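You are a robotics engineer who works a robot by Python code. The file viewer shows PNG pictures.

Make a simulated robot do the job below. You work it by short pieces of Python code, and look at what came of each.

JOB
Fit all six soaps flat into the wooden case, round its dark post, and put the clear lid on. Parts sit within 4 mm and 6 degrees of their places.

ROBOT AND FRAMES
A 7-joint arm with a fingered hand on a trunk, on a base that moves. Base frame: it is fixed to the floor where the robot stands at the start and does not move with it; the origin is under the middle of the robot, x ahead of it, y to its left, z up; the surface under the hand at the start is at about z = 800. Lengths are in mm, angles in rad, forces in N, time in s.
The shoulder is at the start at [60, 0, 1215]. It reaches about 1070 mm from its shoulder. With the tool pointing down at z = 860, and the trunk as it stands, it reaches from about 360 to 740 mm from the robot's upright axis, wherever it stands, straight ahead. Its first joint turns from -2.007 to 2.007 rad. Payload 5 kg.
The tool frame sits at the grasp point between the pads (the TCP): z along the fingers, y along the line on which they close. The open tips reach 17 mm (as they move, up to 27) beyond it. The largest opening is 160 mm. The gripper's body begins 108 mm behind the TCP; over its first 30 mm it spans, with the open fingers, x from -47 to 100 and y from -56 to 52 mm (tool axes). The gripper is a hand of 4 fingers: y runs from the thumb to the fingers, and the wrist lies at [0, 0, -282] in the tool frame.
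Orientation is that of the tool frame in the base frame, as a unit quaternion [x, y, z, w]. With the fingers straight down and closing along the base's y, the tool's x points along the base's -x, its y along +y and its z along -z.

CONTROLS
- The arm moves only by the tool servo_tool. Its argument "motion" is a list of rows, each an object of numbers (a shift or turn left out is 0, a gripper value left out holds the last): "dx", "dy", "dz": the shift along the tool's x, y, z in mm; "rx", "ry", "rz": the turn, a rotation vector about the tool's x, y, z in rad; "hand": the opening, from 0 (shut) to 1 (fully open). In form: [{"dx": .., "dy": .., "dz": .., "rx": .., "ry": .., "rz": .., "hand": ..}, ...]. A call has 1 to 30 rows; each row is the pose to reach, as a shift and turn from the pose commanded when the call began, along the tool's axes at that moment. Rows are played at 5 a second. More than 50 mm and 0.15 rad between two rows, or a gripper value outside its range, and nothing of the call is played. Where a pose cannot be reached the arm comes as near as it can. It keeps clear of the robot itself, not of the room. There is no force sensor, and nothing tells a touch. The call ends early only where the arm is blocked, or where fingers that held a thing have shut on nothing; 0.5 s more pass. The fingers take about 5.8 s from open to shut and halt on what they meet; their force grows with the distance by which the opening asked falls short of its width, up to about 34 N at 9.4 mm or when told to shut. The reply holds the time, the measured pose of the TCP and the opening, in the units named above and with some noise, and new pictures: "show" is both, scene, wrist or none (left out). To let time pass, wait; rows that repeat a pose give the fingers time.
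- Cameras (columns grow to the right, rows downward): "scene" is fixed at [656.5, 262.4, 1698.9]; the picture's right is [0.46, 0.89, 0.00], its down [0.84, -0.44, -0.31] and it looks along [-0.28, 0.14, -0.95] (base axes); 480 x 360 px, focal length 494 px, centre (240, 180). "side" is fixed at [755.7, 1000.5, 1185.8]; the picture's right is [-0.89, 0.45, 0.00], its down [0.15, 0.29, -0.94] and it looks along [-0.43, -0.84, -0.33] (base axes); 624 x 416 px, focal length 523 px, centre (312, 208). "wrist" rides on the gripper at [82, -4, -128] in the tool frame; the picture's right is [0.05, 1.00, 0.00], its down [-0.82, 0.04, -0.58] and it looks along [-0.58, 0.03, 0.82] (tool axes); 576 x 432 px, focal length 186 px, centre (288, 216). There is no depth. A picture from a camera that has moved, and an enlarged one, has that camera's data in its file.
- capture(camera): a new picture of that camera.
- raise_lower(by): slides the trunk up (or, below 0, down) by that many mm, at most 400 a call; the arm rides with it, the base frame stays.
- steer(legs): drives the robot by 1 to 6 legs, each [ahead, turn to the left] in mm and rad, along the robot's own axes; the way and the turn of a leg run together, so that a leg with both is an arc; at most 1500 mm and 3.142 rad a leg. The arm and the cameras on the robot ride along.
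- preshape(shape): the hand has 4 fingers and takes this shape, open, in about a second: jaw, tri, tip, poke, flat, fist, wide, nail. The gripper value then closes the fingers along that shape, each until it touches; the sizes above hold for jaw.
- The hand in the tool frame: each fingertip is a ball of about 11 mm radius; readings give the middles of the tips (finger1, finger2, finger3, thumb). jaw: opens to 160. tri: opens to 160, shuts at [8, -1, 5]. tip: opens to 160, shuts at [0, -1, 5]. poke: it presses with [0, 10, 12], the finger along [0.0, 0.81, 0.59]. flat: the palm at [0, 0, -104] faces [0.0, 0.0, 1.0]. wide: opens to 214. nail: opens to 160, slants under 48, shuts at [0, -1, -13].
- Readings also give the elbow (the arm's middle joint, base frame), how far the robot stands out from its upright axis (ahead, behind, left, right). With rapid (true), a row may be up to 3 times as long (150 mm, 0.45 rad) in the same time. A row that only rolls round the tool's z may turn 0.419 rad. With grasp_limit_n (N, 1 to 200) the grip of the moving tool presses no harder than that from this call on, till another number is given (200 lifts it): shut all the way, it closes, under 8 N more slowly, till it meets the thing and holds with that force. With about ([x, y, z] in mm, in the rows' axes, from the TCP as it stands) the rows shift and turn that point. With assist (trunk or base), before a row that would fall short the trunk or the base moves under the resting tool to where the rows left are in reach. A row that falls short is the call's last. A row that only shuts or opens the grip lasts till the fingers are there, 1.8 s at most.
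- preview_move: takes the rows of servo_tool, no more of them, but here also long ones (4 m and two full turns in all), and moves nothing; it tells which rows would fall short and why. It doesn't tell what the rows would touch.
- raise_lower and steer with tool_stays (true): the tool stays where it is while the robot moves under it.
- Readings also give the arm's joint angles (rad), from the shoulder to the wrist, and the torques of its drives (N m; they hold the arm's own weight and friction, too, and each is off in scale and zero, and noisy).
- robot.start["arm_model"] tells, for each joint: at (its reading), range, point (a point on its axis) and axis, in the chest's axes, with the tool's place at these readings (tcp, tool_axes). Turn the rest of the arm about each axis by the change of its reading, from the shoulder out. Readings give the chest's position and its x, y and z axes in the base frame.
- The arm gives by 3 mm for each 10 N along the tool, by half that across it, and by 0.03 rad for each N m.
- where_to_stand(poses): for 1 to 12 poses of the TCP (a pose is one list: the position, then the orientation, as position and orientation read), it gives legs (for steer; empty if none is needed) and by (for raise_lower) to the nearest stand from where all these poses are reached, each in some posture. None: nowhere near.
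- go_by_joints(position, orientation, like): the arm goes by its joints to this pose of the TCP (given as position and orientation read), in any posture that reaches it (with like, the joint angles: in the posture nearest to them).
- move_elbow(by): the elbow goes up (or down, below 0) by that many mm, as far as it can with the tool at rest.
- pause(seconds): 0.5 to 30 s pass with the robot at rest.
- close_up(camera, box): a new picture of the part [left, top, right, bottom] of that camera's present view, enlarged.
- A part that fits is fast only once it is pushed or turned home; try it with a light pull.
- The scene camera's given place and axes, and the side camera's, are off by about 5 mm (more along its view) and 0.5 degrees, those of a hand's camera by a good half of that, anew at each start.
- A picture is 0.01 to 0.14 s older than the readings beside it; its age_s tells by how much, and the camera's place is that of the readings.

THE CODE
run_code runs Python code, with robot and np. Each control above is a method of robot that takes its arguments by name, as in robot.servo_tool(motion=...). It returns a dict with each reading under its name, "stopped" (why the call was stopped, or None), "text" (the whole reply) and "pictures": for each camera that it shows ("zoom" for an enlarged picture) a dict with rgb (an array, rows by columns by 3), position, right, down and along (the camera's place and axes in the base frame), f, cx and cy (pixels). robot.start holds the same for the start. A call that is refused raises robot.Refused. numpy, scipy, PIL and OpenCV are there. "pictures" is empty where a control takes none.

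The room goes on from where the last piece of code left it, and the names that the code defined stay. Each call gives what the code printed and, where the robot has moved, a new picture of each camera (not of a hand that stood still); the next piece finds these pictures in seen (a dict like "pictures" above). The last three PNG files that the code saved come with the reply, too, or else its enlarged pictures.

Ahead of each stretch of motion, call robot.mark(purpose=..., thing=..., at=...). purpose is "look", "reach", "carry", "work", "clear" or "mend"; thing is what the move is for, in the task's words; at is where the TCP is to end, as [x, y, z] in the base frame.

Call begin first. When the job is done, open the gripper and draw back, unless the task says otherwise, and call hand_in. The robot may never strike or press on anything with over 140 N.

Request:
begin()

```text
The code runs in /workdir/runs/start0.
clock: 0.0
position: [296.7, 472.5, 1059.1]
orientation: [0.0, 1.0, 0.0, 0.0]
finger_gap: 159.8
shape: jaw
fingertips: [[30.1, 90.0, 7.3], [-0.1, 90.1, 6.9], [-29.7, 90.5, 7.2], [0.0, -92.1, 4.1]]
joint angles: [-0.731, 0.459, 0.464, 1.815, -0.543, 1.084, -0.557]
joint torques: [-0.18, -21.23, 3.52, -10.54, -0.14, -0.22, -0.1]
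elbow: [198.0, 148.6, 1545.8]
trunk travel left (down, up): [-824.0, 166.0]
robot x, y, heading: [0.5, -1.8, 0.003]
stands out: [363.0, 302.0, 574.0, 345.0]
chest position: [-1.0, -0.0, 1215.4]
chest axes: [[1.0, 0.0, 0.0], [0.0, 1.0, -0.0002], [0.0, 0.0002, 1.0]]
at 0 s; pictures: scene, wrist, side
```

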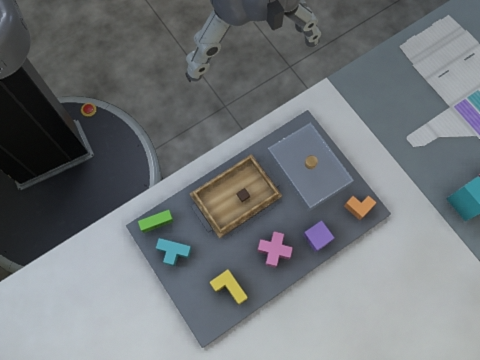

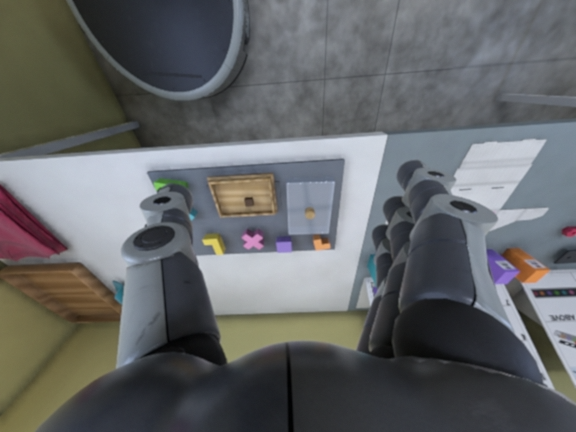

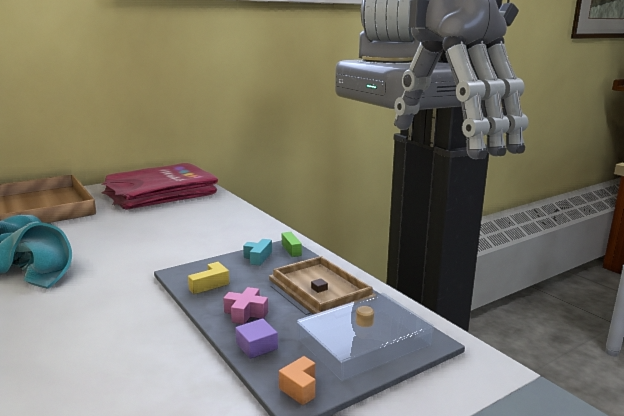

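```python
from PIL import Image
import cv2
print(robot.start.keys())
print(robot.start['arm_model'])
for k,v in robot.start['pictures'].items():
    print(k,{a:b for a,b in v.items() if a!='rgb'})
Z={}
r=robot.close_up(camera='scene',box=[180,140,300,245]); Z['case']=r['pictures']['zoom']
print(r['text'])
print({a:b for a,b in Z['case'].items() if a!='rgb'}, Z['case']['rgb'].shape)
r=robot.close_up(camera='scene',box=[110,100,410,355]); Z['all']=r['pictures']['zoom']
r=robot.close_up(camera='side',box=[150,215,470,416]); Z['sall']=r['pictures']['zoom']
```

```text
dict_keys(['stopped', 'text', 'clock', 'position', 'orientation', 'finger_gap', 'shape', 'fingertips', 'joint angles', 'joint torques', 'elbow', 'trunk travel left (down, up)', 'robot x, y, heading', 'stands out', 'chest position', 'chest axes', 'pictures', 'arm_model'])
{'at': [-0.73147, 0.45902, 0.46513, 1.81514, -0.5435, 1.08367, -0.55606], 'range': [[-1.95477, 1.95477], [-0.31416, 2.70526], [-2.56563, 2.56563], [0.03491, 2.56563], [-2.86234, 2.86234], [-2.86234, 2.86234], [-3.00197, 3.00197]], 'point': [[60.0, -0.2, -99.9], [60.0, -0.3, 0.1], [98.2, 34.1, 104.1], [199.3, 148.5, 331.3], [240.9, 265.3, 286.3], [296.6, 471.6, 125.6], [296.6, 471.6, 55.6]], 'axis': [[0.0, 0.0002, -1.0], [-0.668, 0.7442, 0.0001], [0.3297, 0.2958, 0.8965], [-0.8962, 0.3965, 0.1988], [0.2081, 0.7717, -0.601], [-0.7356, 0.4571, -0.5], [-0.0001, 0.0003, -1.0]], 'slides': [False, False, False, False, False, False, False], 'tcp': [296.5, 471.6, -156.1], 'tool_axes': [[-1.0, 0.0, 0.0001], [0.0, 1.0, 0.0003], [-0.0001, 0.0003, -1.0]]}
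scene {'position': array([ 656.5,  262.4, 1698.9]), 'right': array([0.4587, 0.8886, 0.    ]), 'down': array([ 0.8438, -0.4355, -0.3137]), 'along': array([-0.2787,  0.1439, -0.9495]), 'f': 494.5, 'cx': 240.0, 'cy': 180.0, 'age_s': 0.107}
wrist {'position': array([ 214.4,  468.9, 1187. ]), 'right': array([-5.160e-02,  9.987e-01, -7.000e-04]), 'down': array([0.8151, 0.0425, 0.5777]), 'along': array([ 0.577 ,  0.0293, -0.8163]), 'f': 185.5, 'cx': 288.0, 'cy': 216.0, 'age_s': 0.108}
side {'position': array([ 755.7, 1000.5, 1185.8]), 'right': array([-0.8924,  0.4513,  0.    ]), 'down': array([ 0.1489,  0.2944, -0.944 ]), 'along': array([-0.426 , -0.8424, -0.3299]), 'f': 523.3, 'cx': 312.0, 'cy': 208.0, 'age_s': 0.119}
3.43 times; it has an f, cx and cy of its own
{'position': array([ 656.5,  262.4, 1698.9]), 'right': array([0.4587, 0.8886, 0.    ]), 'down': array([ 0.8438, -0.4355, -0.3137]), 'along': array([-0.2787,  0.1439, -0.9495]), 'f': 1695.6, 'cx': 240.0, 'cy': 137.1, 'age_s': 0.107} (360, 480, 3)
at 0 s; pictures: 002_zoom.png, 003_zoom.png, 004_zoom.png
```

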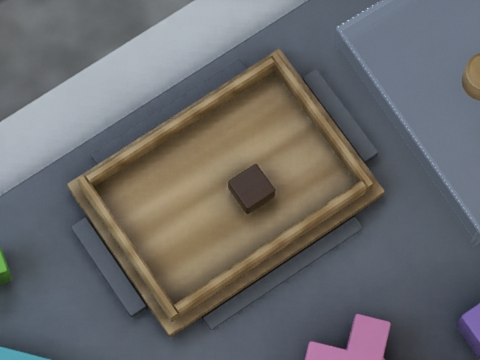

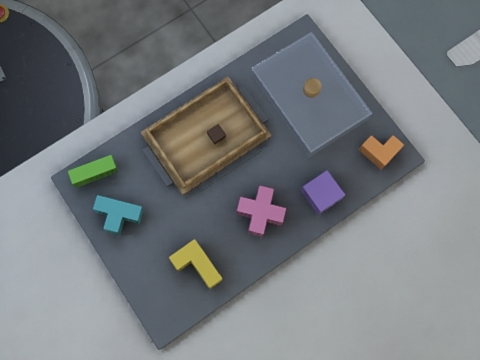

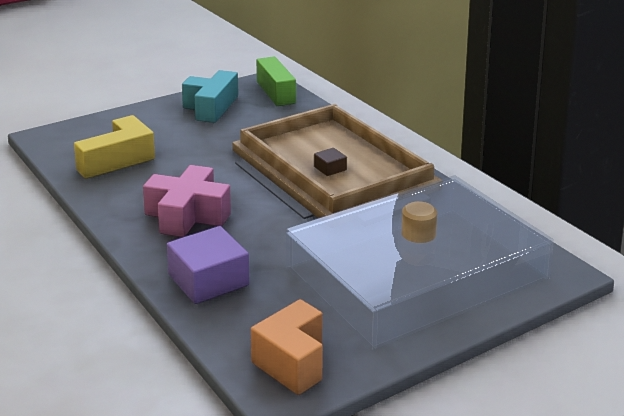

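```python
import os
def zoom(cam,cx,cy,w,n=1):
    W,H={'scene':(480,360),'side':(624,416),'wrist':(576,432)}[cam]
    h=w*H/W
    box=[int(round(cx-w/2)),int(round(cy-h/2))]
    box[0]=min(max(box[0],0),W-int(w)); box[1]=min(max(box[1],0),H-int(round(h)))
    box=box+[box[0]+int(w),box[1]+int(round(h))]
    acc=None
    for i in range(n):
        p=robot.close_up(camera=cam,box=box)['pictures']['zoom']
        acc=p['rgb'].astype(float) if acc is None else acc+p['rgb']
    p=dict(p); p['rgb']=(acc/n).round().astype(np.uint8)
    return p
sc={'green':(155,221),'teal':(173,251),'yellow':(229,287),'pink':(275,249),'purple':(319,236),'orange':(361,206)}
sd={'green':(292,244),'teal':(258,252),'yellow':(209,277),'pink':(246,304),'purple':(257,337),'orange':(298,380)}
ZS={k:zoom('scene',*v,80) for k,v in sc.items()}
ZD={k:zoom('side',*v,105) for k,v in sd.items()}
def mont(ps,nc,name):
    ims=[p['rgb'] if isinstance(p,dict) else p for p in ps]
    h=max(i.shape[0] for i in ims); w=max(i.shape[1] for i in ims)
    nr=(len(ims)+nc-1)//nc
    M=np.zeros((h*nr,w*nc,3),np.uint8)
    for i,im in enumerate(ims):
        M[(i//nc)*h:(i//nc)*h+im.shape[0],(i%nc)*w:(i%nc)*w+im.shape[1]]=im
    Image.fromarray(M).save(name)
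mont(list(ZS.values()),3,'a.png'); mont(list(ZD.values()),3,'b.png')
```

```text
at 0 s; pictures: a.png, b.png
```

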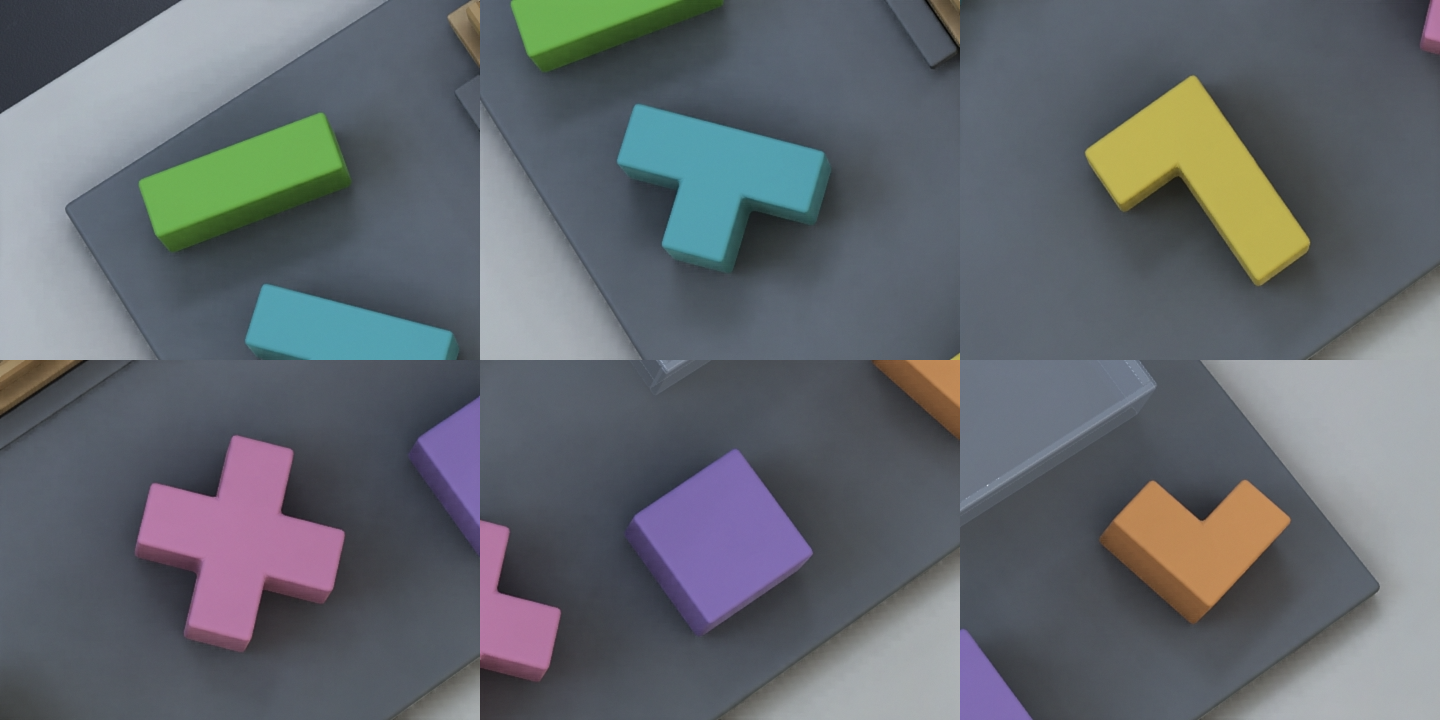

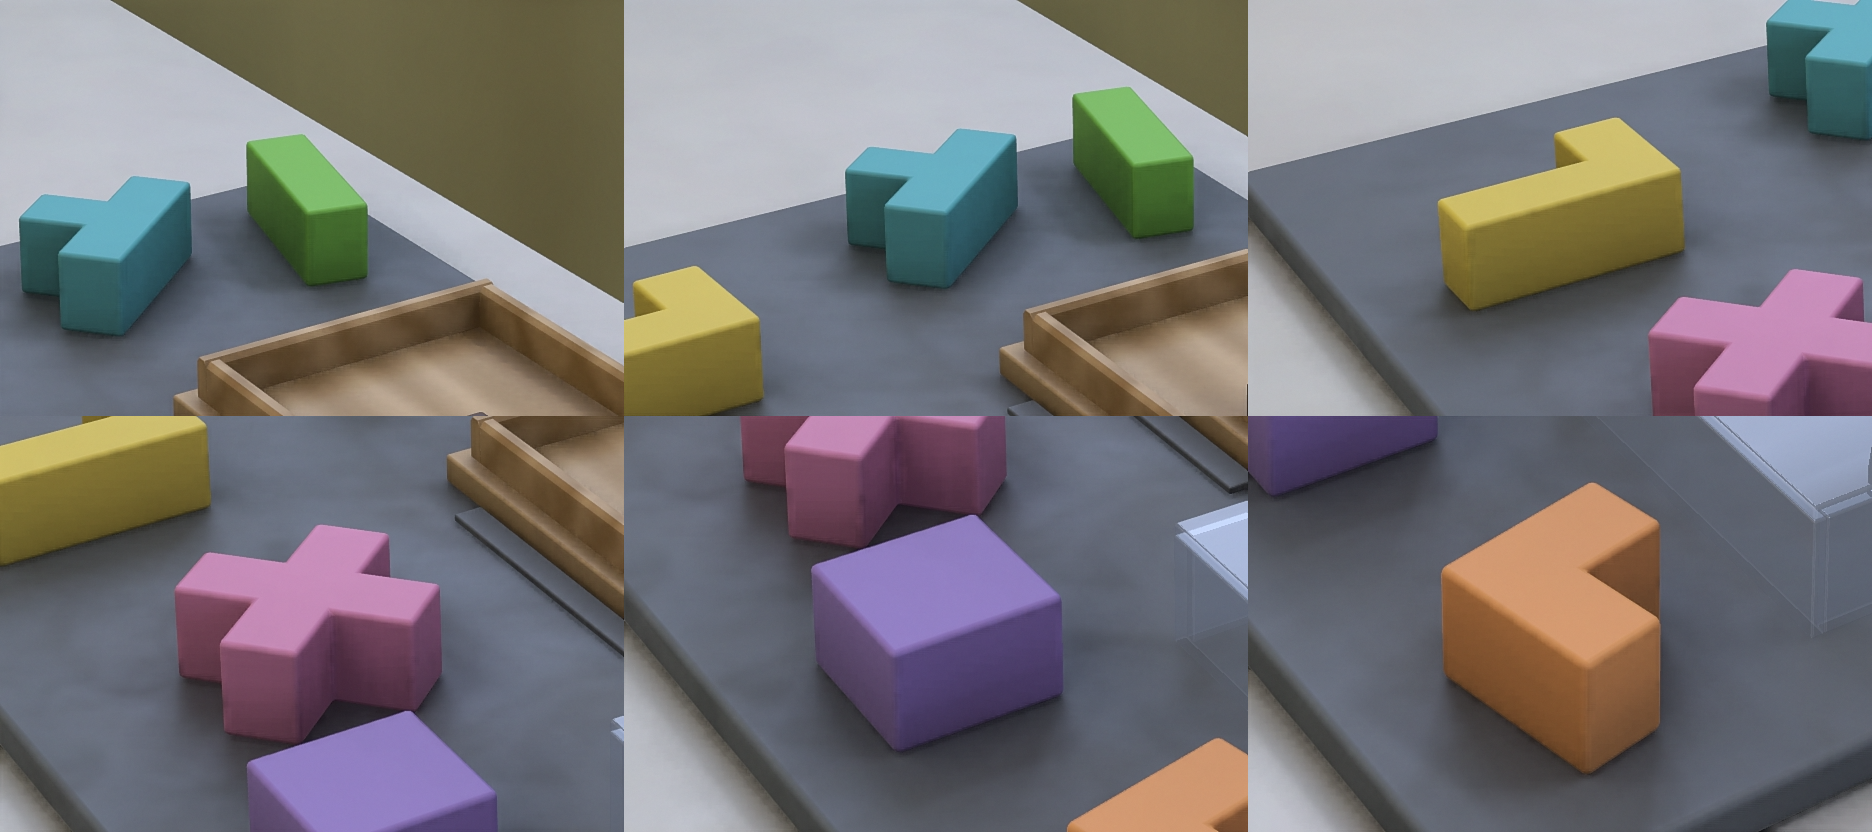

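```python
ZC=[zoom('scene',210,185,80),zoom('scene',255,180,80),zoom('scene',215,215,80),zoom('scene',255,210,80)]
mont(ZC,2,'a.png')
ZCD=[zoom('side',322,285,120),zoom('side',365,335,150)]
mont(ZCD,2,'b.png')
ZL=[zoom('scene',311,165,120),zoom('wrist',270,205,200),zoom('scene',311,160,80),zoom('wrist',243,195,96)]
mont(ZL,2,'c.png')
```

```text
at 0 s; pictures: a.png, b.png, c.png
```

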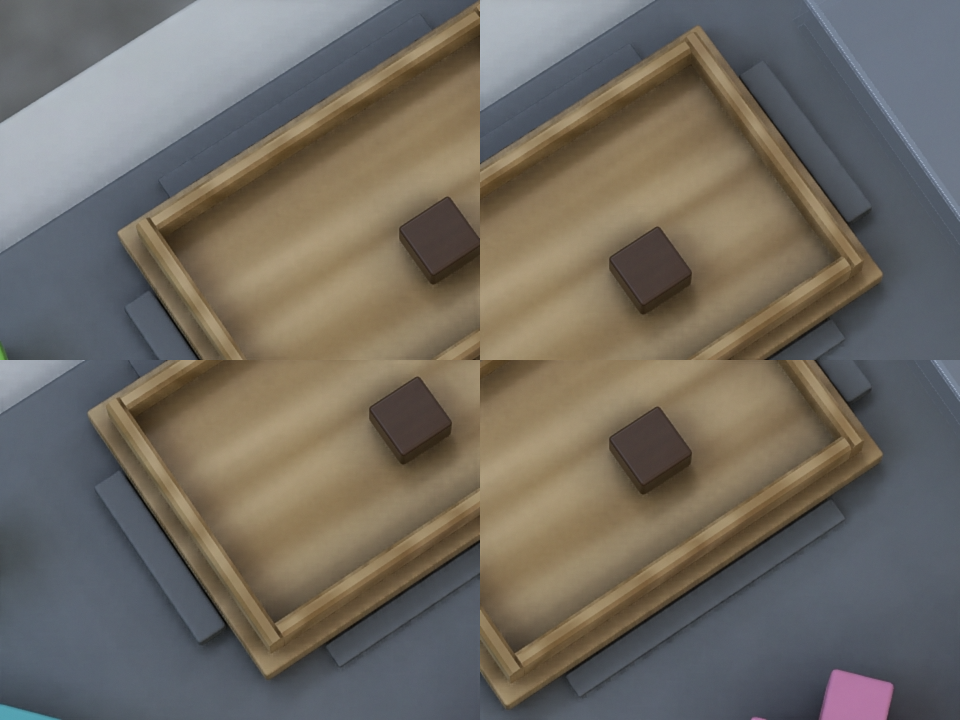

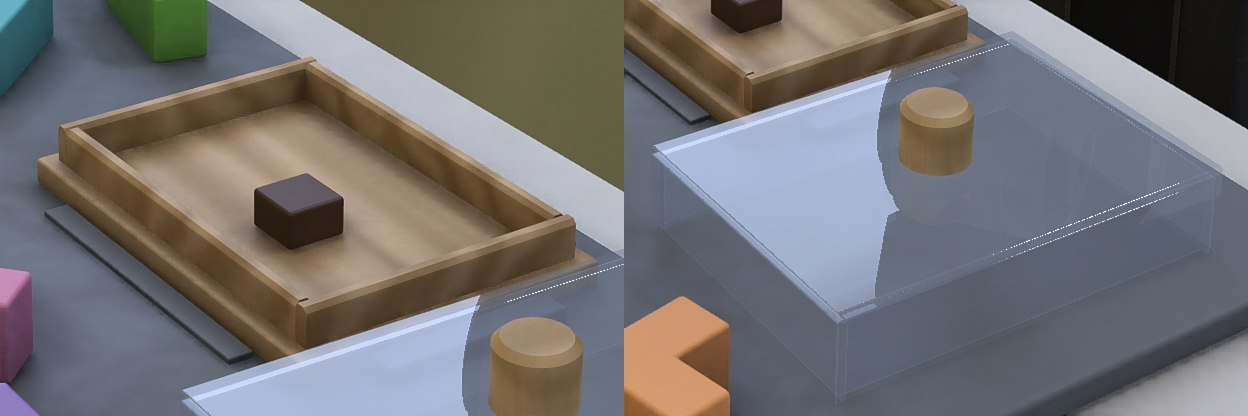

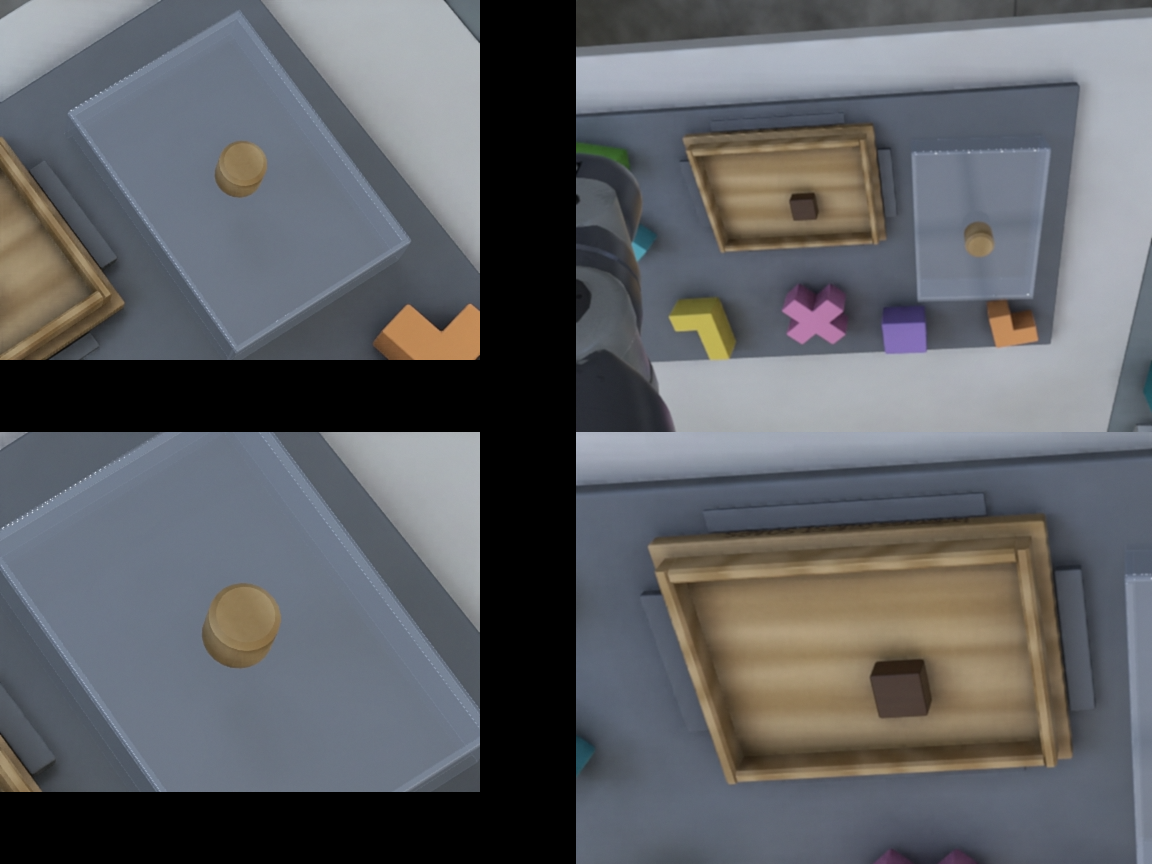

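```python
from scipy.spatial.transform import Rotation as Rot
from scipy.optimize import least_squares
np.set_printoptions(precision=2,suppress=True,linewidth=160)
def ray(p,u,v):
    d=np.array(p['along'])+(u-p['cx'])/p['f']*np.array(p['right'])+(v-p['cy'])/p['f']*np.array(p['down'])
    return np.array(p['position'],float),d/np.linalg.norm(d)
def onz(p,u,v,z):
    o,d=ray(p,u,v); return o+d*(z-o[2])/d[2]
def tri(*obs):
    A=np.zeros((3,3));b=np.zeros(3);R=[]
    for p,u,v in obs:
        o,d=ray(p,u,v);M=np.eye(3)-np.outer(d,d);A+=M;b+=M@o;R.append((o,M))
    X=np.linalg.solve(A,b)
    return X,[round(float(np.linalg.norm(M@(X-o))),1) for o,M in R]
def proj(p,X):
    D=np.asarray(X,float)-p['position']
    z=D@p['along']
    return np.stack([p['cx']+p['f']*(D@p['right'])/z,p['cy']+p['f']*(D@p['down'])/z],-1)
print('purple')
for a,b in [((737-480,450-360),(1062-624,597-416)),((812-480,551-360),(897-624,654-416)),((709-480,626-360),(812-624,567-416)),((635-480,518-360),(974-624,514-416))]:
    print(tri((ZS['purple'],*a),(ZD['purple'],*b)))
print('green')
for a,b in [((324,113),(367,205)),((341,163),(307,213)),((157,234),(247,142)),((139,181),(305,134))]:
    print(tri((ZS['green'],*a),(ZD['green'],*b)))
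print('orange')
for a,b in [((1291-960,520-360),(1588-1248,668-416)),((1246-960,479-360),(1660-1248,619-416)),((1203-960,609-360),(1442-1248,570-416)),((1153-960,480-360),(1660-1248,522-416))]:
    print(tri((ZS['orange'],*a),(ZD['orange'],*b)))
print('post')
for a,b in [((659-480,226),(344,199)),((692-480,271),(291,214)),((643-480,305),(254,187)),((610-480,259),(306,173))]:
    print(tri((ZC[1],*a),(ZCD[0],*b)))
print('case top outer')
print(tri((ZC[0],139,219),(ZCD[0],312,58)))
print(tri((ZC[2],273,646-360),(ZCD[0],60,127)))
print(tri((ZC[1],862-480,262),(ZCD[0],304,307)))
print(tri((ZC[1],696-480,27),(ZCD[0],574,217)))
print('knob top',tri((ZL[2],243,615-432),(ZCD[1],937-624,102)))
```

```text
purple
(array([540.86, 488.17, 831.68]), [2.5, 2.5])
(array([578.  , 492.4 , 831.76]), [2.9, 2.9])
(array([583.  , 454.24, 831.63]), [2.6, 2.6])
(array([545.11, 450.66, 832.13]), [2.7, 2.7])
green
(array([395.42, 252.93, 831.79]), [1.9, 1.9])
(array([412.7 , 250.77, 832.04]), [2.6, 2.6])
(array([406.77, 193.17, 832.01]), [2.1, 2.1])
(array([388.85, 195.03, 831.89]), [1.6, 1.6])
orange
(array([556.91, 593.43, 830.58]), [3.0, 3.0])
(array([539.77, 587.85, 831.2 ]), [3.1, 3.1])
(array([568.28, 555.48, 829.64]), [3.0, 3.0])
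(array([526.93, 562.54, 831.23]), [2.9, 2.9])
post
(array([420.25, 394.76, 827.23]), [2.3, 2.3])
(array([438.06, 396.94, 827.79]), [2.5, 2.5])
(array([440.7 , 378.67, 828.35]), [2.3, 2.3])
(array([422.86, 376.49, 827.72]), [2.3, 2.3])
case top outer
(array([383.64, 306.7 , 827.71]), [2.6, 2.6])
(array([475.04, 317.22, 827.9 ]), [1.9, 1.9])
(array([459.2 , 444.59, 827.88]), [2.3, 2.3])
(array([368.33, 434.75, 828.32]), [2.9, 2.9])
knob top (array([437.43, 522.28, 854.23]), [2.4, 2.4])
at 0 s; pictures: none, as the robot has not moved
```

```python
for uv in [(1193-960,75),(1086-960,153),(1121-960,203),(1180-960,168),(1259-960,278),(1310-960,243)]:
    print(onz(ZS['yellow'],*uv,831.5))
for uv in [(636-480,104),(827-480,153),(810-480,210),(725-480,260),(663-480,246),(618-480,160)]:
    print('teal',onz(ZS['teal'],*uv,831.5))
a=zoom('side',300,280,104,4); b=zoom('side',345,290,104,4)
def up(im,box,s):
    return cv2.resize(im[box[1]:box[3],box[0]:box[2]],None,fx=s,fy=s,interpolation=cv2.INTER_CUBIC)
Image.fromarray(up(a['rgb'],[100,50,624,416],3)).save('a.png')
c=zoom('scene',255,190,80,4)
Image.fromarray(up(c['rgb'],[0,0,480,360],3)).save('b.png')
h=zoom('side',460,90,210)
Image.fromarray(up(h['rgb'],[0,0,624,416],2)).save('c.png')
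```

```text
[538.17 299.66 831.5 ]
[543.95 262.17 831.5 ]
[561.23 264.85 831.5 ]
[560.17 284.32 831.5 ]
[597.97 290.42 831.5 ]
[596.   307.81 831.5 ]
teal [432.9  215.79 831.5 ]
teal [472.08 259.77 831.5 ]
teal [485.   248.09 831.5 ]
teal [486.84 219.81 831.5 ]
teal [474.84 205.44 831.5 ]
teal [445.72 204.18 831.5 ]
at 0 s; pictures: a.png, b.png, c.png
```

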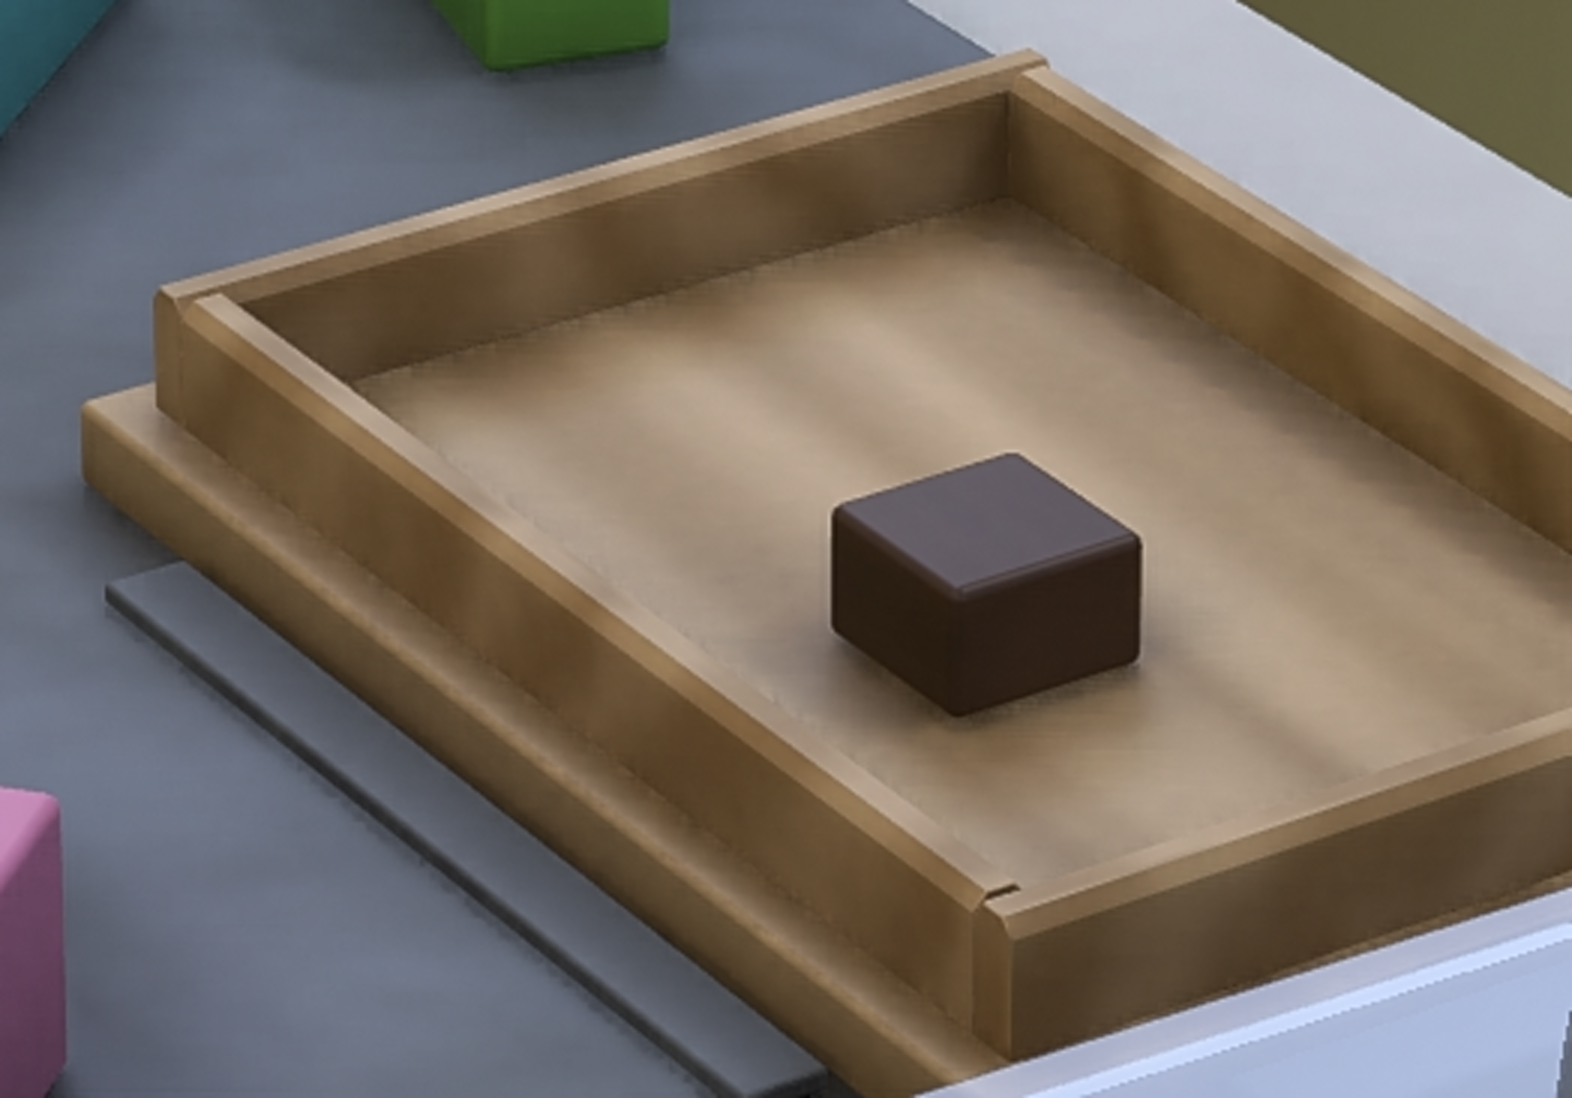

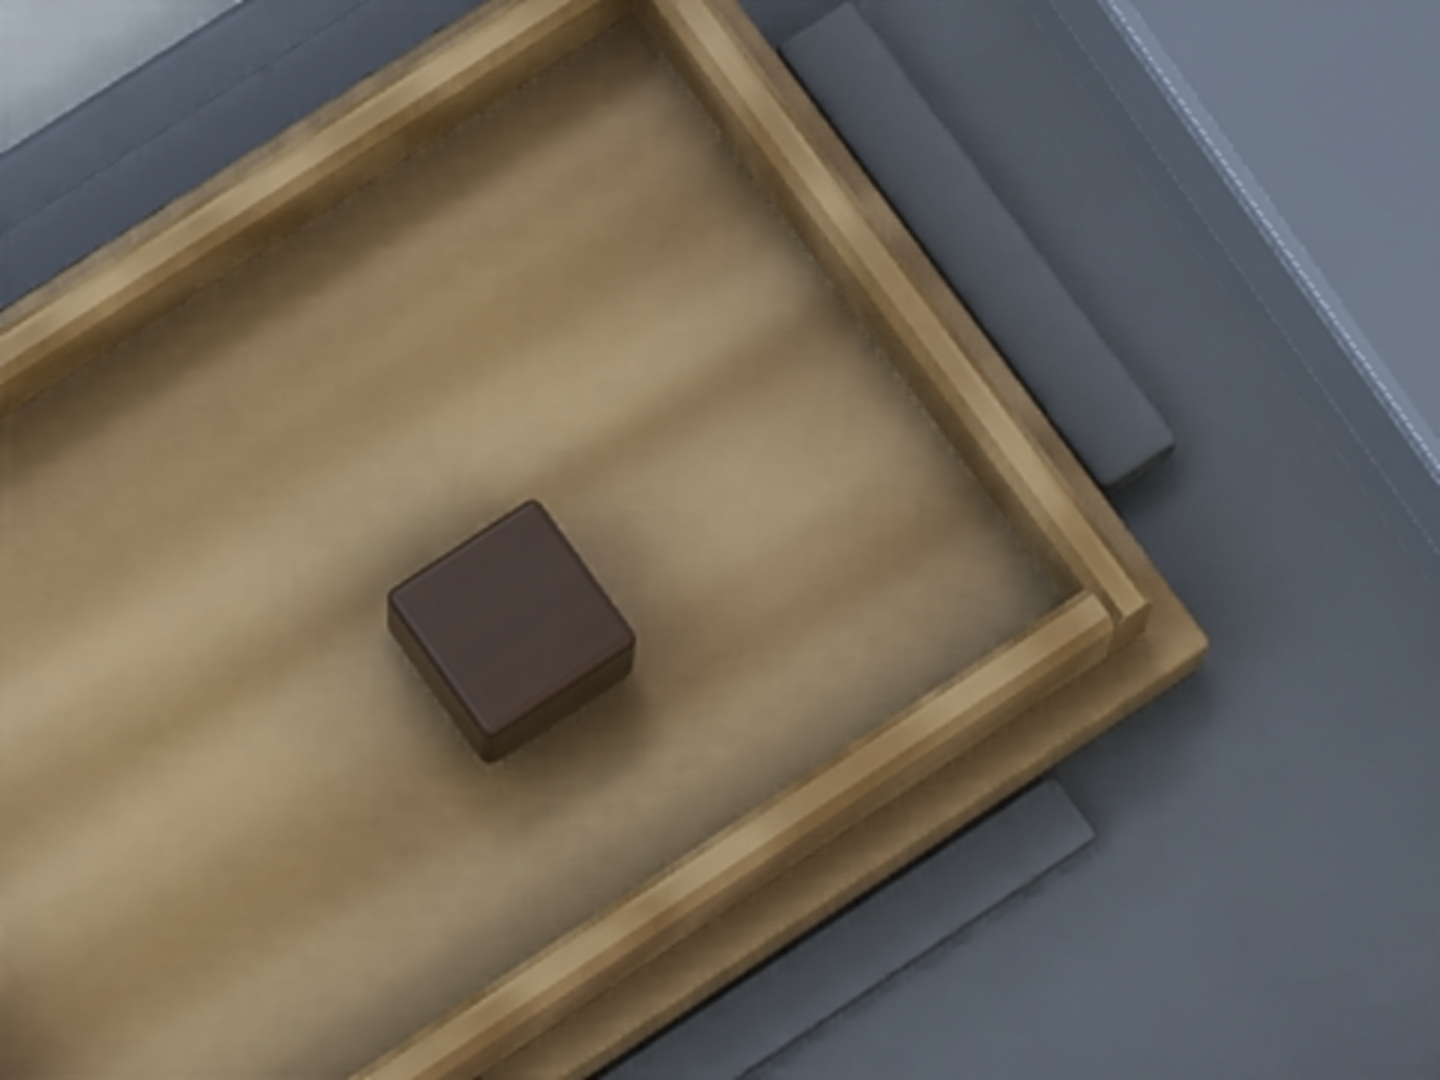

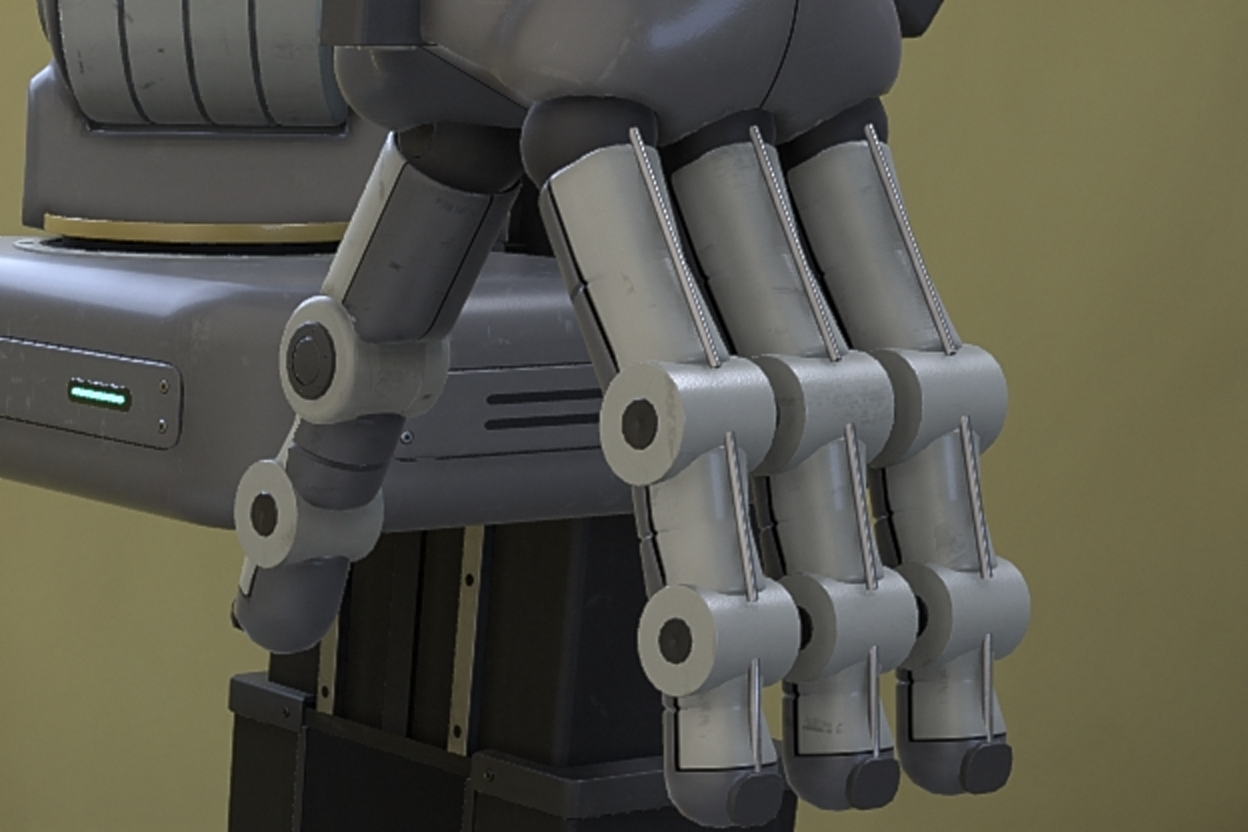

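```python
from scipy.ndimage import map_coordinates, gaussian_filter, gaussian_filter1d
# cells in piece frame
CELLS={'green':[(-1,0),(0,0),(1,0)],'teal':[(-1,0),(0,0),(1,0),(0,-1)],'yellow':[(-1,0),(0,0),(1,0),(-1,-1)],
 'pink':[(0,0),(1,0),(-1,0),(0,1),(0,-1)],'purple':[(-.5,-.5),(.5,-.5),(.5,.5),(-.5,.5)],'orange':[(0,0),(1,0),(0,1)],'post':[(0,0)]}
RECTS={'green':[(-1,1,0,0)],'teal':[(-1,1,0,0),(0,0,-1,0)],'yellow':[(-1,1,0,0),(-1,-1,-1,0)],'pink':[(-1,1,0,0),(0,0,-1,1)],
 'purple':[(-.5,.5,-.5,.5)],'orange':[(0,1,0,0),(0,0,0,1)],'post':[(0,0,0,0)]}
HUE={'green':(38,62,90),'teal':(84,99,90),'yellow':(21,33,110),'pink':(152,176,55),'purple':(122,143,65),'orange':(7,19,105)}
def mask_of(p,name):
    hsv=cv2.cvtColor(cv2.GaussianBlur(p['rgb'],(0,0),0.8),cv2.COLOR_RGB2HSV)
    a,b,s=HUE[name]
    m=((hsv[...,0]>=a)&(hsv[...,0]<=b)&(hsv[...,1]>=s)&(hsv[...,2]>35)).astype(np.uint8)
    m=cv2.morphologyEx(m,cv2.MORPH_OPEN,np.ones((3,3),np.uint8)); m=cv2.morphologyEx(m,cv2.MORPH_CLOSE,np.ones((5,5),np.uint8))
    return m
def contour_pts(p,name,m=None,step=3,minarea=None,rng=3):
    if m is None: m=mask_of(p,name)
    cs,_=cv2.findContours(m,cv2.RETR_EXTERNAL,cv2.CHAIN_APPROX_NONE)
    if not cs: return np.zeros((0,2))
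    cs=[max(cs,key=cv2.contourArea)] if minarea is None else [c for c in cs if cv2.contourArea(c)>minarea]
    im=p['rgb'].astype(float); H,W=m.shape; out=[np.zeros((0,2))]
    for c in cs:
        c=c[:,0,:].astype(float); s=gaussian_filter1d(c,3,axis=0,mode='wrap')
        t=np.roll(s,-1,0)-np.roll(s,1,0); t/=np.linalg.norm(t,axis=1)[:,None]+1e-9
        n=np.stack([t[:,1],-t[:,0]],1)
        ok=(c[:,0]>4)&(c[:,0]<W-5)&(c[:,1]>4)&(c[:,1]<H-5)
        c=c[ok][::step]; n=n[ok][::step]
        if len(c)==0: continue
        ts=np.arange(-rng-2,rng+2.01,0.25)
        P=c[:,None]+n[:,None]*ts[None,:,None]
        prof=np.stack([map_coordinates(im[...,k],[P[...,1],P[...,0]],order=1,mode='nearest') for k in range(3)],-1)
        g=np.linalg.norm(gaussian_filter1d(prof,3,axis=1,order=1),axis=2); g[:,np.abs(ts)>rng]=0
        out.append(c+n*ts[g.argmax(1)][:,None]+0.5)
    return np.concatenate(out)
def Rz(a): return Rot.from_rotvec([0,0,a]).as_matrix()
def boxes(name,pitch,gap,h,r):
    out=[]
    for x0,x1,y0,y1 in RECTS[name]:
        e=pitch/2-gap/2-r
        out.append(np.array([[x,y,z] for x in (x0*pitch-e,x1*pitch+e) for y in (y0*pitch-e,y1*pitch+e) for z in (-h+r,-r)]))
    return out   # origin at the top face
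def sd_poly(P,V):
    idx=cv2.convexHull(V.astype(np.float32),returnPoints=False)[:,0]; A=V[idx]; B=np.roll(A,-1,0); E=B-A
    D=P[:,None]-A[None]; t=np.clip((D*E).sum(2)/((E*E).sum(1)+1e-12),0,1)
    d=np.linalg.norm(D-t[...,None]*E,axis=2).min(1)
    cr=E[None,:,0]*D[...,1]-E[None,:,1]*D[...,0]
    ins=(cr>=0).all(1)|(cr<=0).all(1)
    return np.where(ins,-d,d)
def sil_res(p,P,BX,r):
    d=np.min([sd_poly(P,proj(p,b)) for b in BX],0)
    dep=(np.concatenate(BX).mean(0)-p['position'])@p['along']
    return d-r*p['f']/dep
def camfix(p,c):
    # c: shift (right,down,along; mm), turn (rad) in the camera's axes
    M=np.stack([p['right'],p['down'],p['along']],1); U,_,Vt=np.linalg.svd(M); M=U@Vt
    q=dict(p); q['position']=np.array(p['position'])+M@c[:3]; M2=M@Rot.from_rotvec(c[3:6]).as_matrix()
    q['right'],q['down'],q['along']=M2.T
    return q
names=list(sc)
ZS={k:zoom('scene',*v,80,3) for k,v in sc.items()}
ZD={k:zoom('side',*v,105,3) for k,v in sd.items()}
sw={'yellow':(225,243),'pink':(253,240),'purple':(284,243),'orange':(321,243)}
ZW={k:zoom('wrist',*v,96,3) for k,v in sw.items()}
for k in ZW: print(ZW[k]['position'],np.round(ZW[k]['along']*1000,1),ZW[k]['f'],ZW[k]['cx'],ZW[k]['cy'])
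OBS=[(cam,k,D[k],contour_pts(D[k],k)) for cam,D in (('scene',ZS),('side',ZD),('wrist',ZW)) for k in D]
def overlay(p,BX,P=None,s=1,col=(255,0,0)):
    im=cv2.resize(p['rgb'],None,fx=s,fy=s,interpolation=cv2.INTER_CUBIC).copy()
    for b in BX:
        V=proj(p,b)*s-0.5
        for i in range(8):
            for j in (1,2,4):
                if not i&j: cv2.line(im,tuple((V[i]*16).astype(int)),tuple((V[i|j]*16).astype(int)),col,1,cv2.LINE_AA,4)
    if P is not None:
        for q in P: cv2.circle(im,tuple(((q*s-0.5)*16).astype(int)),12,(255,255,255),-1,cv2.LINE_AA,4)
    return im
# initial poses by search
init={}
for cam,k,p,P in OBS[:6]:
    c=onz(p,*P.mean(0),820); best=None
    for a in np.arange(0,6.28,0.4):
        f=lambda x:sil_res(p,P[::3],[b@Rz(x[2]).T+[x[0],x[1],831.5] for b in boxes(k,20.3,1.5,26,1)],1)
        s=least_squares(f,[c[0],c[1],a],x_scale=[1,1,.03],max_nfev=25)
        if best is None or s.cost<best.cost-1e-3: best=s
    init[k]=best.x; print(k,best.x[:2],np.degrees(best.x[2]),np.sqrt(np.mean(best.fun**2)))
```

```text
[ 214.4  468.9 1187. ] [ 577.    29.3 -816.3] 1112.7 666.0 54.0
[ 214.4  468.9 1187. ] [ 577.    29.3 -816.3] 1112.7 498.0 72.0
[ 214.4  468.9 1187. ] [ 577.    29.3 -816.3] 1112.7 312.0 54.0
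[ 214.4  468.9 1187. ] [ 577.    29.3 -816.3] 1112.7 90.0 54.0
green [398.63 222.89] -95.75921322872067 1.4998260112479642
teal [458.64 231.26] 48.10854013006505 1.0650446610857285
yellow [568.26 294.87] 7.813189893138614 0.6759485970948821
pink [543.4  390.89] 48.332249350165625 0.9083718321601894
purple [558.71 472.59] 6.402966641688825 0.9924292670539575
orange [554.41 564.37] 108.15661857516105 1.1127042630007207
at 0 s; pictures: 085_zoom.png, 086_zoom.png, 087_zoom.png
```

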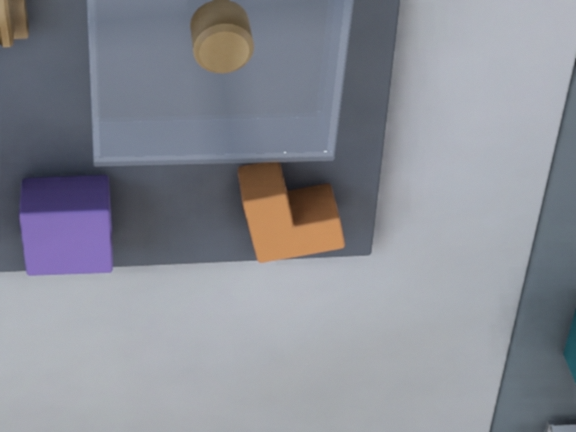

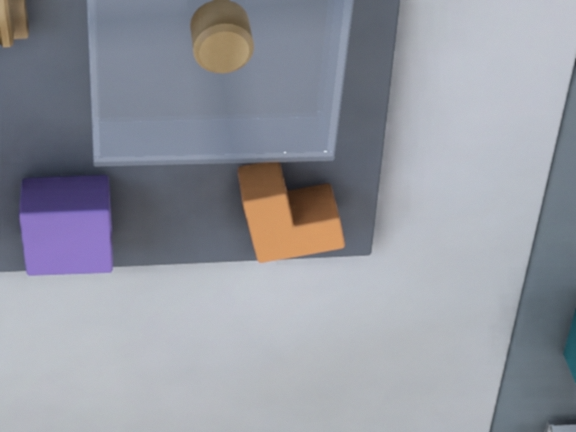

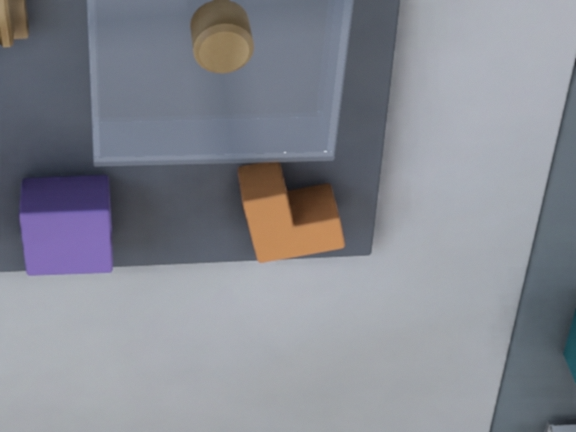

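```python
CAMS=['scene','side','wrist']
SIG={'scene':np.array([3,3,5,.006,.006,.006]),'side':np.array([3,3,5,.006,.006,.006]),'wrist':np.array([1.8,1.8,2.5,.0035,.0035,.0035])}
def unpack(x):
    C={c:x[6*i:6*i+6]*SIG[c] for i,c in enumerate(CAMS)}
    pitch,gap,h,r,zt=x[18:23]
    PP={k:x[23+3*i:26+3*i] for i,k in enumerate(names)}
    return C,pitch,gap,h,r,zt,PP
def res(x,show=False):
    C,pitch,gap,h,r,zt,PP=unpack(x); out=[]
    for cam,k,p,P in OBS:
        BX=[b@Rz(PP[k][2]).T+[PP[k][0],PP[k][1],zt] for b in boxes(k,pitch,gap,h,r)]
        e=sil_res(camfix(p,C[cam]),P,BX,r); out.append(e*0.5)
        if show: print(cam,k,len(e),np.round(np.median(e),2),np.round(np.median(np.abs(e)),2))
    out.append(x[:18]*0.5)
    return np.concatenate(out)
x0=np.concatenate([np.zeros(18),[20.3,1.5,26,1,831.5]]+[init[k] for k in names])
xs=np.concatenate([np.ones(23)]+[[1,1,.03]]*6)
s=least_squares(res,x0,x_scale=xs,loss='soft_l1',f_scale=2,max_nfev=30)
s=least_squares(res,s.x,x_scale=xs,loss='cauchy',f_scale=0.6,max_nfev=30)
res(s.x,True); C,pitch,gap,h,r,zt,PP=unpack(s.x)
print(s.x[:18].reshape(3,6)); print(pitch,gap,h,r,zt)
for k in names: print(k,PP[k][:2],np.degrees(PP[k][2]))
X0=s.x.copy()
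mont([overlay(camfix(p,C[cam]),[b@Rz(PP[k][2]).T+[PP[k][0],PP[k][1],zt] for b in boxes(k,pitch,gap,h,0)],P) for cam,k,p,P in OBS],4,'a.png')
```

```text
scene green 167 -0.1 0.13
scene teal 208 -0.01 0.15
scene yellow 186 0.17 0.19
scene pink 247 0.06 0.14
scene purple 150 0.04 0.12
scene orange 135 0.11 0.18
side green 131 0.0 0.21
side teal 174 -0.21 0.25
side yellow 226 -0.26 0.28
side pink 269 -0.14 0.26
side purple 235 -0.08 0.26
side orange 245 0.33 0.39
wrist yellow 137 0.27 0.28
wrist pink 153 -0.14 0.38
wrist purple 118 -0.13 0.2
wrist orange 114 0.16 0.23
[[ 0.11  0.65 -0.16  0.25  1.62  0.67]
 [ 0.17 -1.42  0.09  0.14  0.04 -0.77]
 [ 0.18 -0.29  0.22 -2.19  0.06 -0.19]]
19.767758509457835 0.967706371272846 23.494895601288885 1.3444050702634915 841.0827986089747
green [405.83 231.47] -96.22095604762238
teal [465.04 239.02] 47.91577891849674
yellow [573.49 301.11] 7.489299315912953
pink [549.59 396.32] 48.02489842637483
purple [565.22 477.17] 5.8990476702333545
orange [561.42 568.36] 108.1096025317338
at 0 s; pictures: none, as the robot has not moved
```

```python
S0=robot.start
def TR(r): return np.array(r['position'],float),Rot.from_quat(r['orientation']).as_matrix()
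t0,R0=TR(S0)
FT=np.array([[30,90.3,7.1],[0,90.3,7.1],[-30,90.3,7.1],[0,-92.1,4.1]])@R0.T+t0
ims=[];FZ=[]
for cam,w,idx in (('scene',80,1),('scene',80,3),('side',105,1),('side',105,3),('wrist',120,1),('wrist',96,3)):
    uv=proj(S0['pictures'][cam],FT[idx]); p=zoom(cam,*uv,w,3); FZ.append((cam,p)); q=camfix(p,C[cam])
    im=p['rgb'].copy()
    for X in FT:
        c=proj(q,X); rr=11*q['f']/((X-q['position'])@q['along'])
        cv2.circle(im,tuple((c*16-8).astype(int)),int(rr*16),(255,0,0),1,cv2.LINE_AA,4)
    ims.append(im)
mont(ims,2,'a.png')
r=robot.capture(camera='wrist'); print(r['text'], r.keys())
```

```text
taken dict_keys(['stopped', 'text', 'taken', 'pictures'])
at 0 s; pictures: a.png
```

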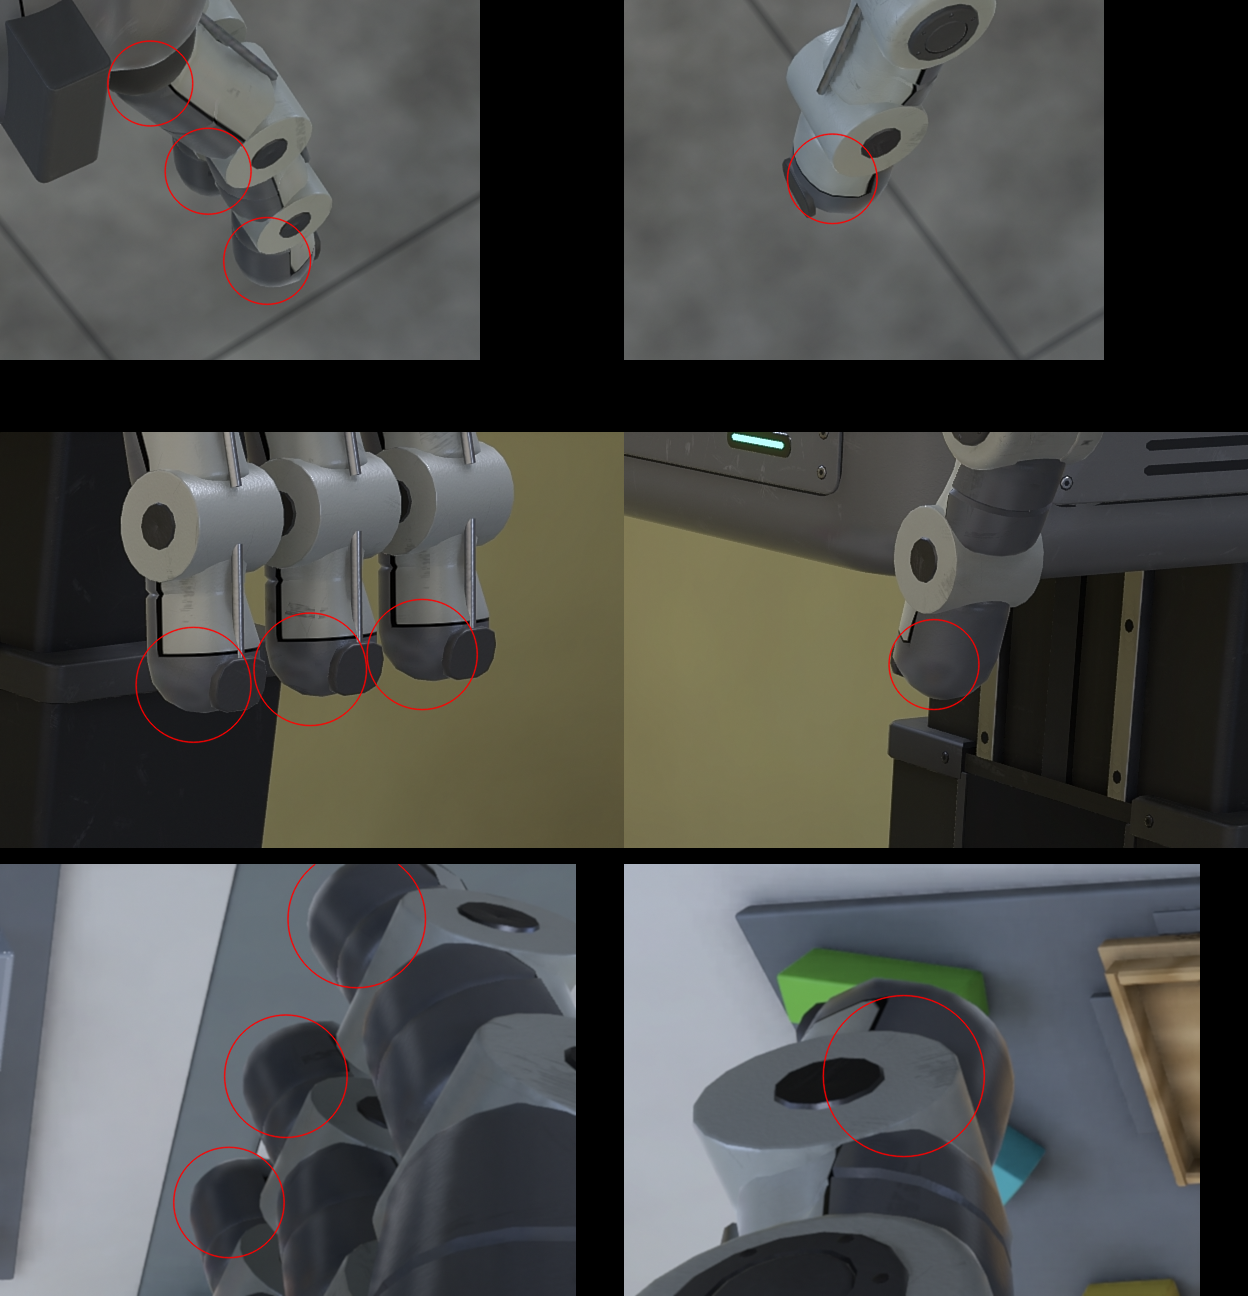

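```python
def placements(k):
    out={}
    for q in range(4):
        R=np.round(Rz(q*np.pi/2)[:2,:2]); c=np.array(CELLS[k])@R.T; m=c.min(0)
        for i in range(4):
            for j in range(6):
                o=np.array([i,j])-m; cc=frozenset((int(round(a)),int(round(b))) for a,b in c+o)
                if all(0<=a<4 and 0<=b<6 and (a,b)!=(2,3) for a,b in cc): out.setdefault(cc,[]).append((q,tuple(o)))
    return out
PL={k:placements(k) for k in names}; SOL=[]
def rec(i,used,cur):
    if i==6: SOL.append(dict(cur)); return
    k=names[i]
    for cc in PL[k]:
        if not cc&used: cur[k]=cc; rec(i+1,used|cc,cur)
rec(0,frozenset(),{})
L={'green':'I','teal':'T','yellow':'L','pink':'X','purple':'O','orange':'V'}
for s_ in SOL:
    g=[['#']*6 for _ in range(4)]
    for k,cc in s_.items():
        for a,b in cc: g[a][b]=L[k]
    print('\n'.join(' '.join(r) for r in g)); print({k:[(q,tuple(map(float,o))) for q,o in PL[k][cc]] for k,cc in s_.items()})
```

```text
V V X T T T
V X X X T I
O O X # L I
O O L L L I
{'green': [(0, (2.0, 5.0)), (2, (2.0, 5.0))], 'teal': [(1, (0.0, 4.0))], 'yellow': [(3, (3.0, 3.0))], 'pink': [(0, (1.0, 2.0)), (1, (1.0, 2.0)), (2, (1.0, 2.0)), (3, (1.0, 2.0))], 'purple': [(0, (2.5, 0.5)), (1, (2.5, 0.5)), (2, (2.5, 0.5)), (3, (2.5, 0.5))], 'orange': [(0, (0.0, 0.0))]}
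at 0 s; pictures: none, as the robot has not moved
```

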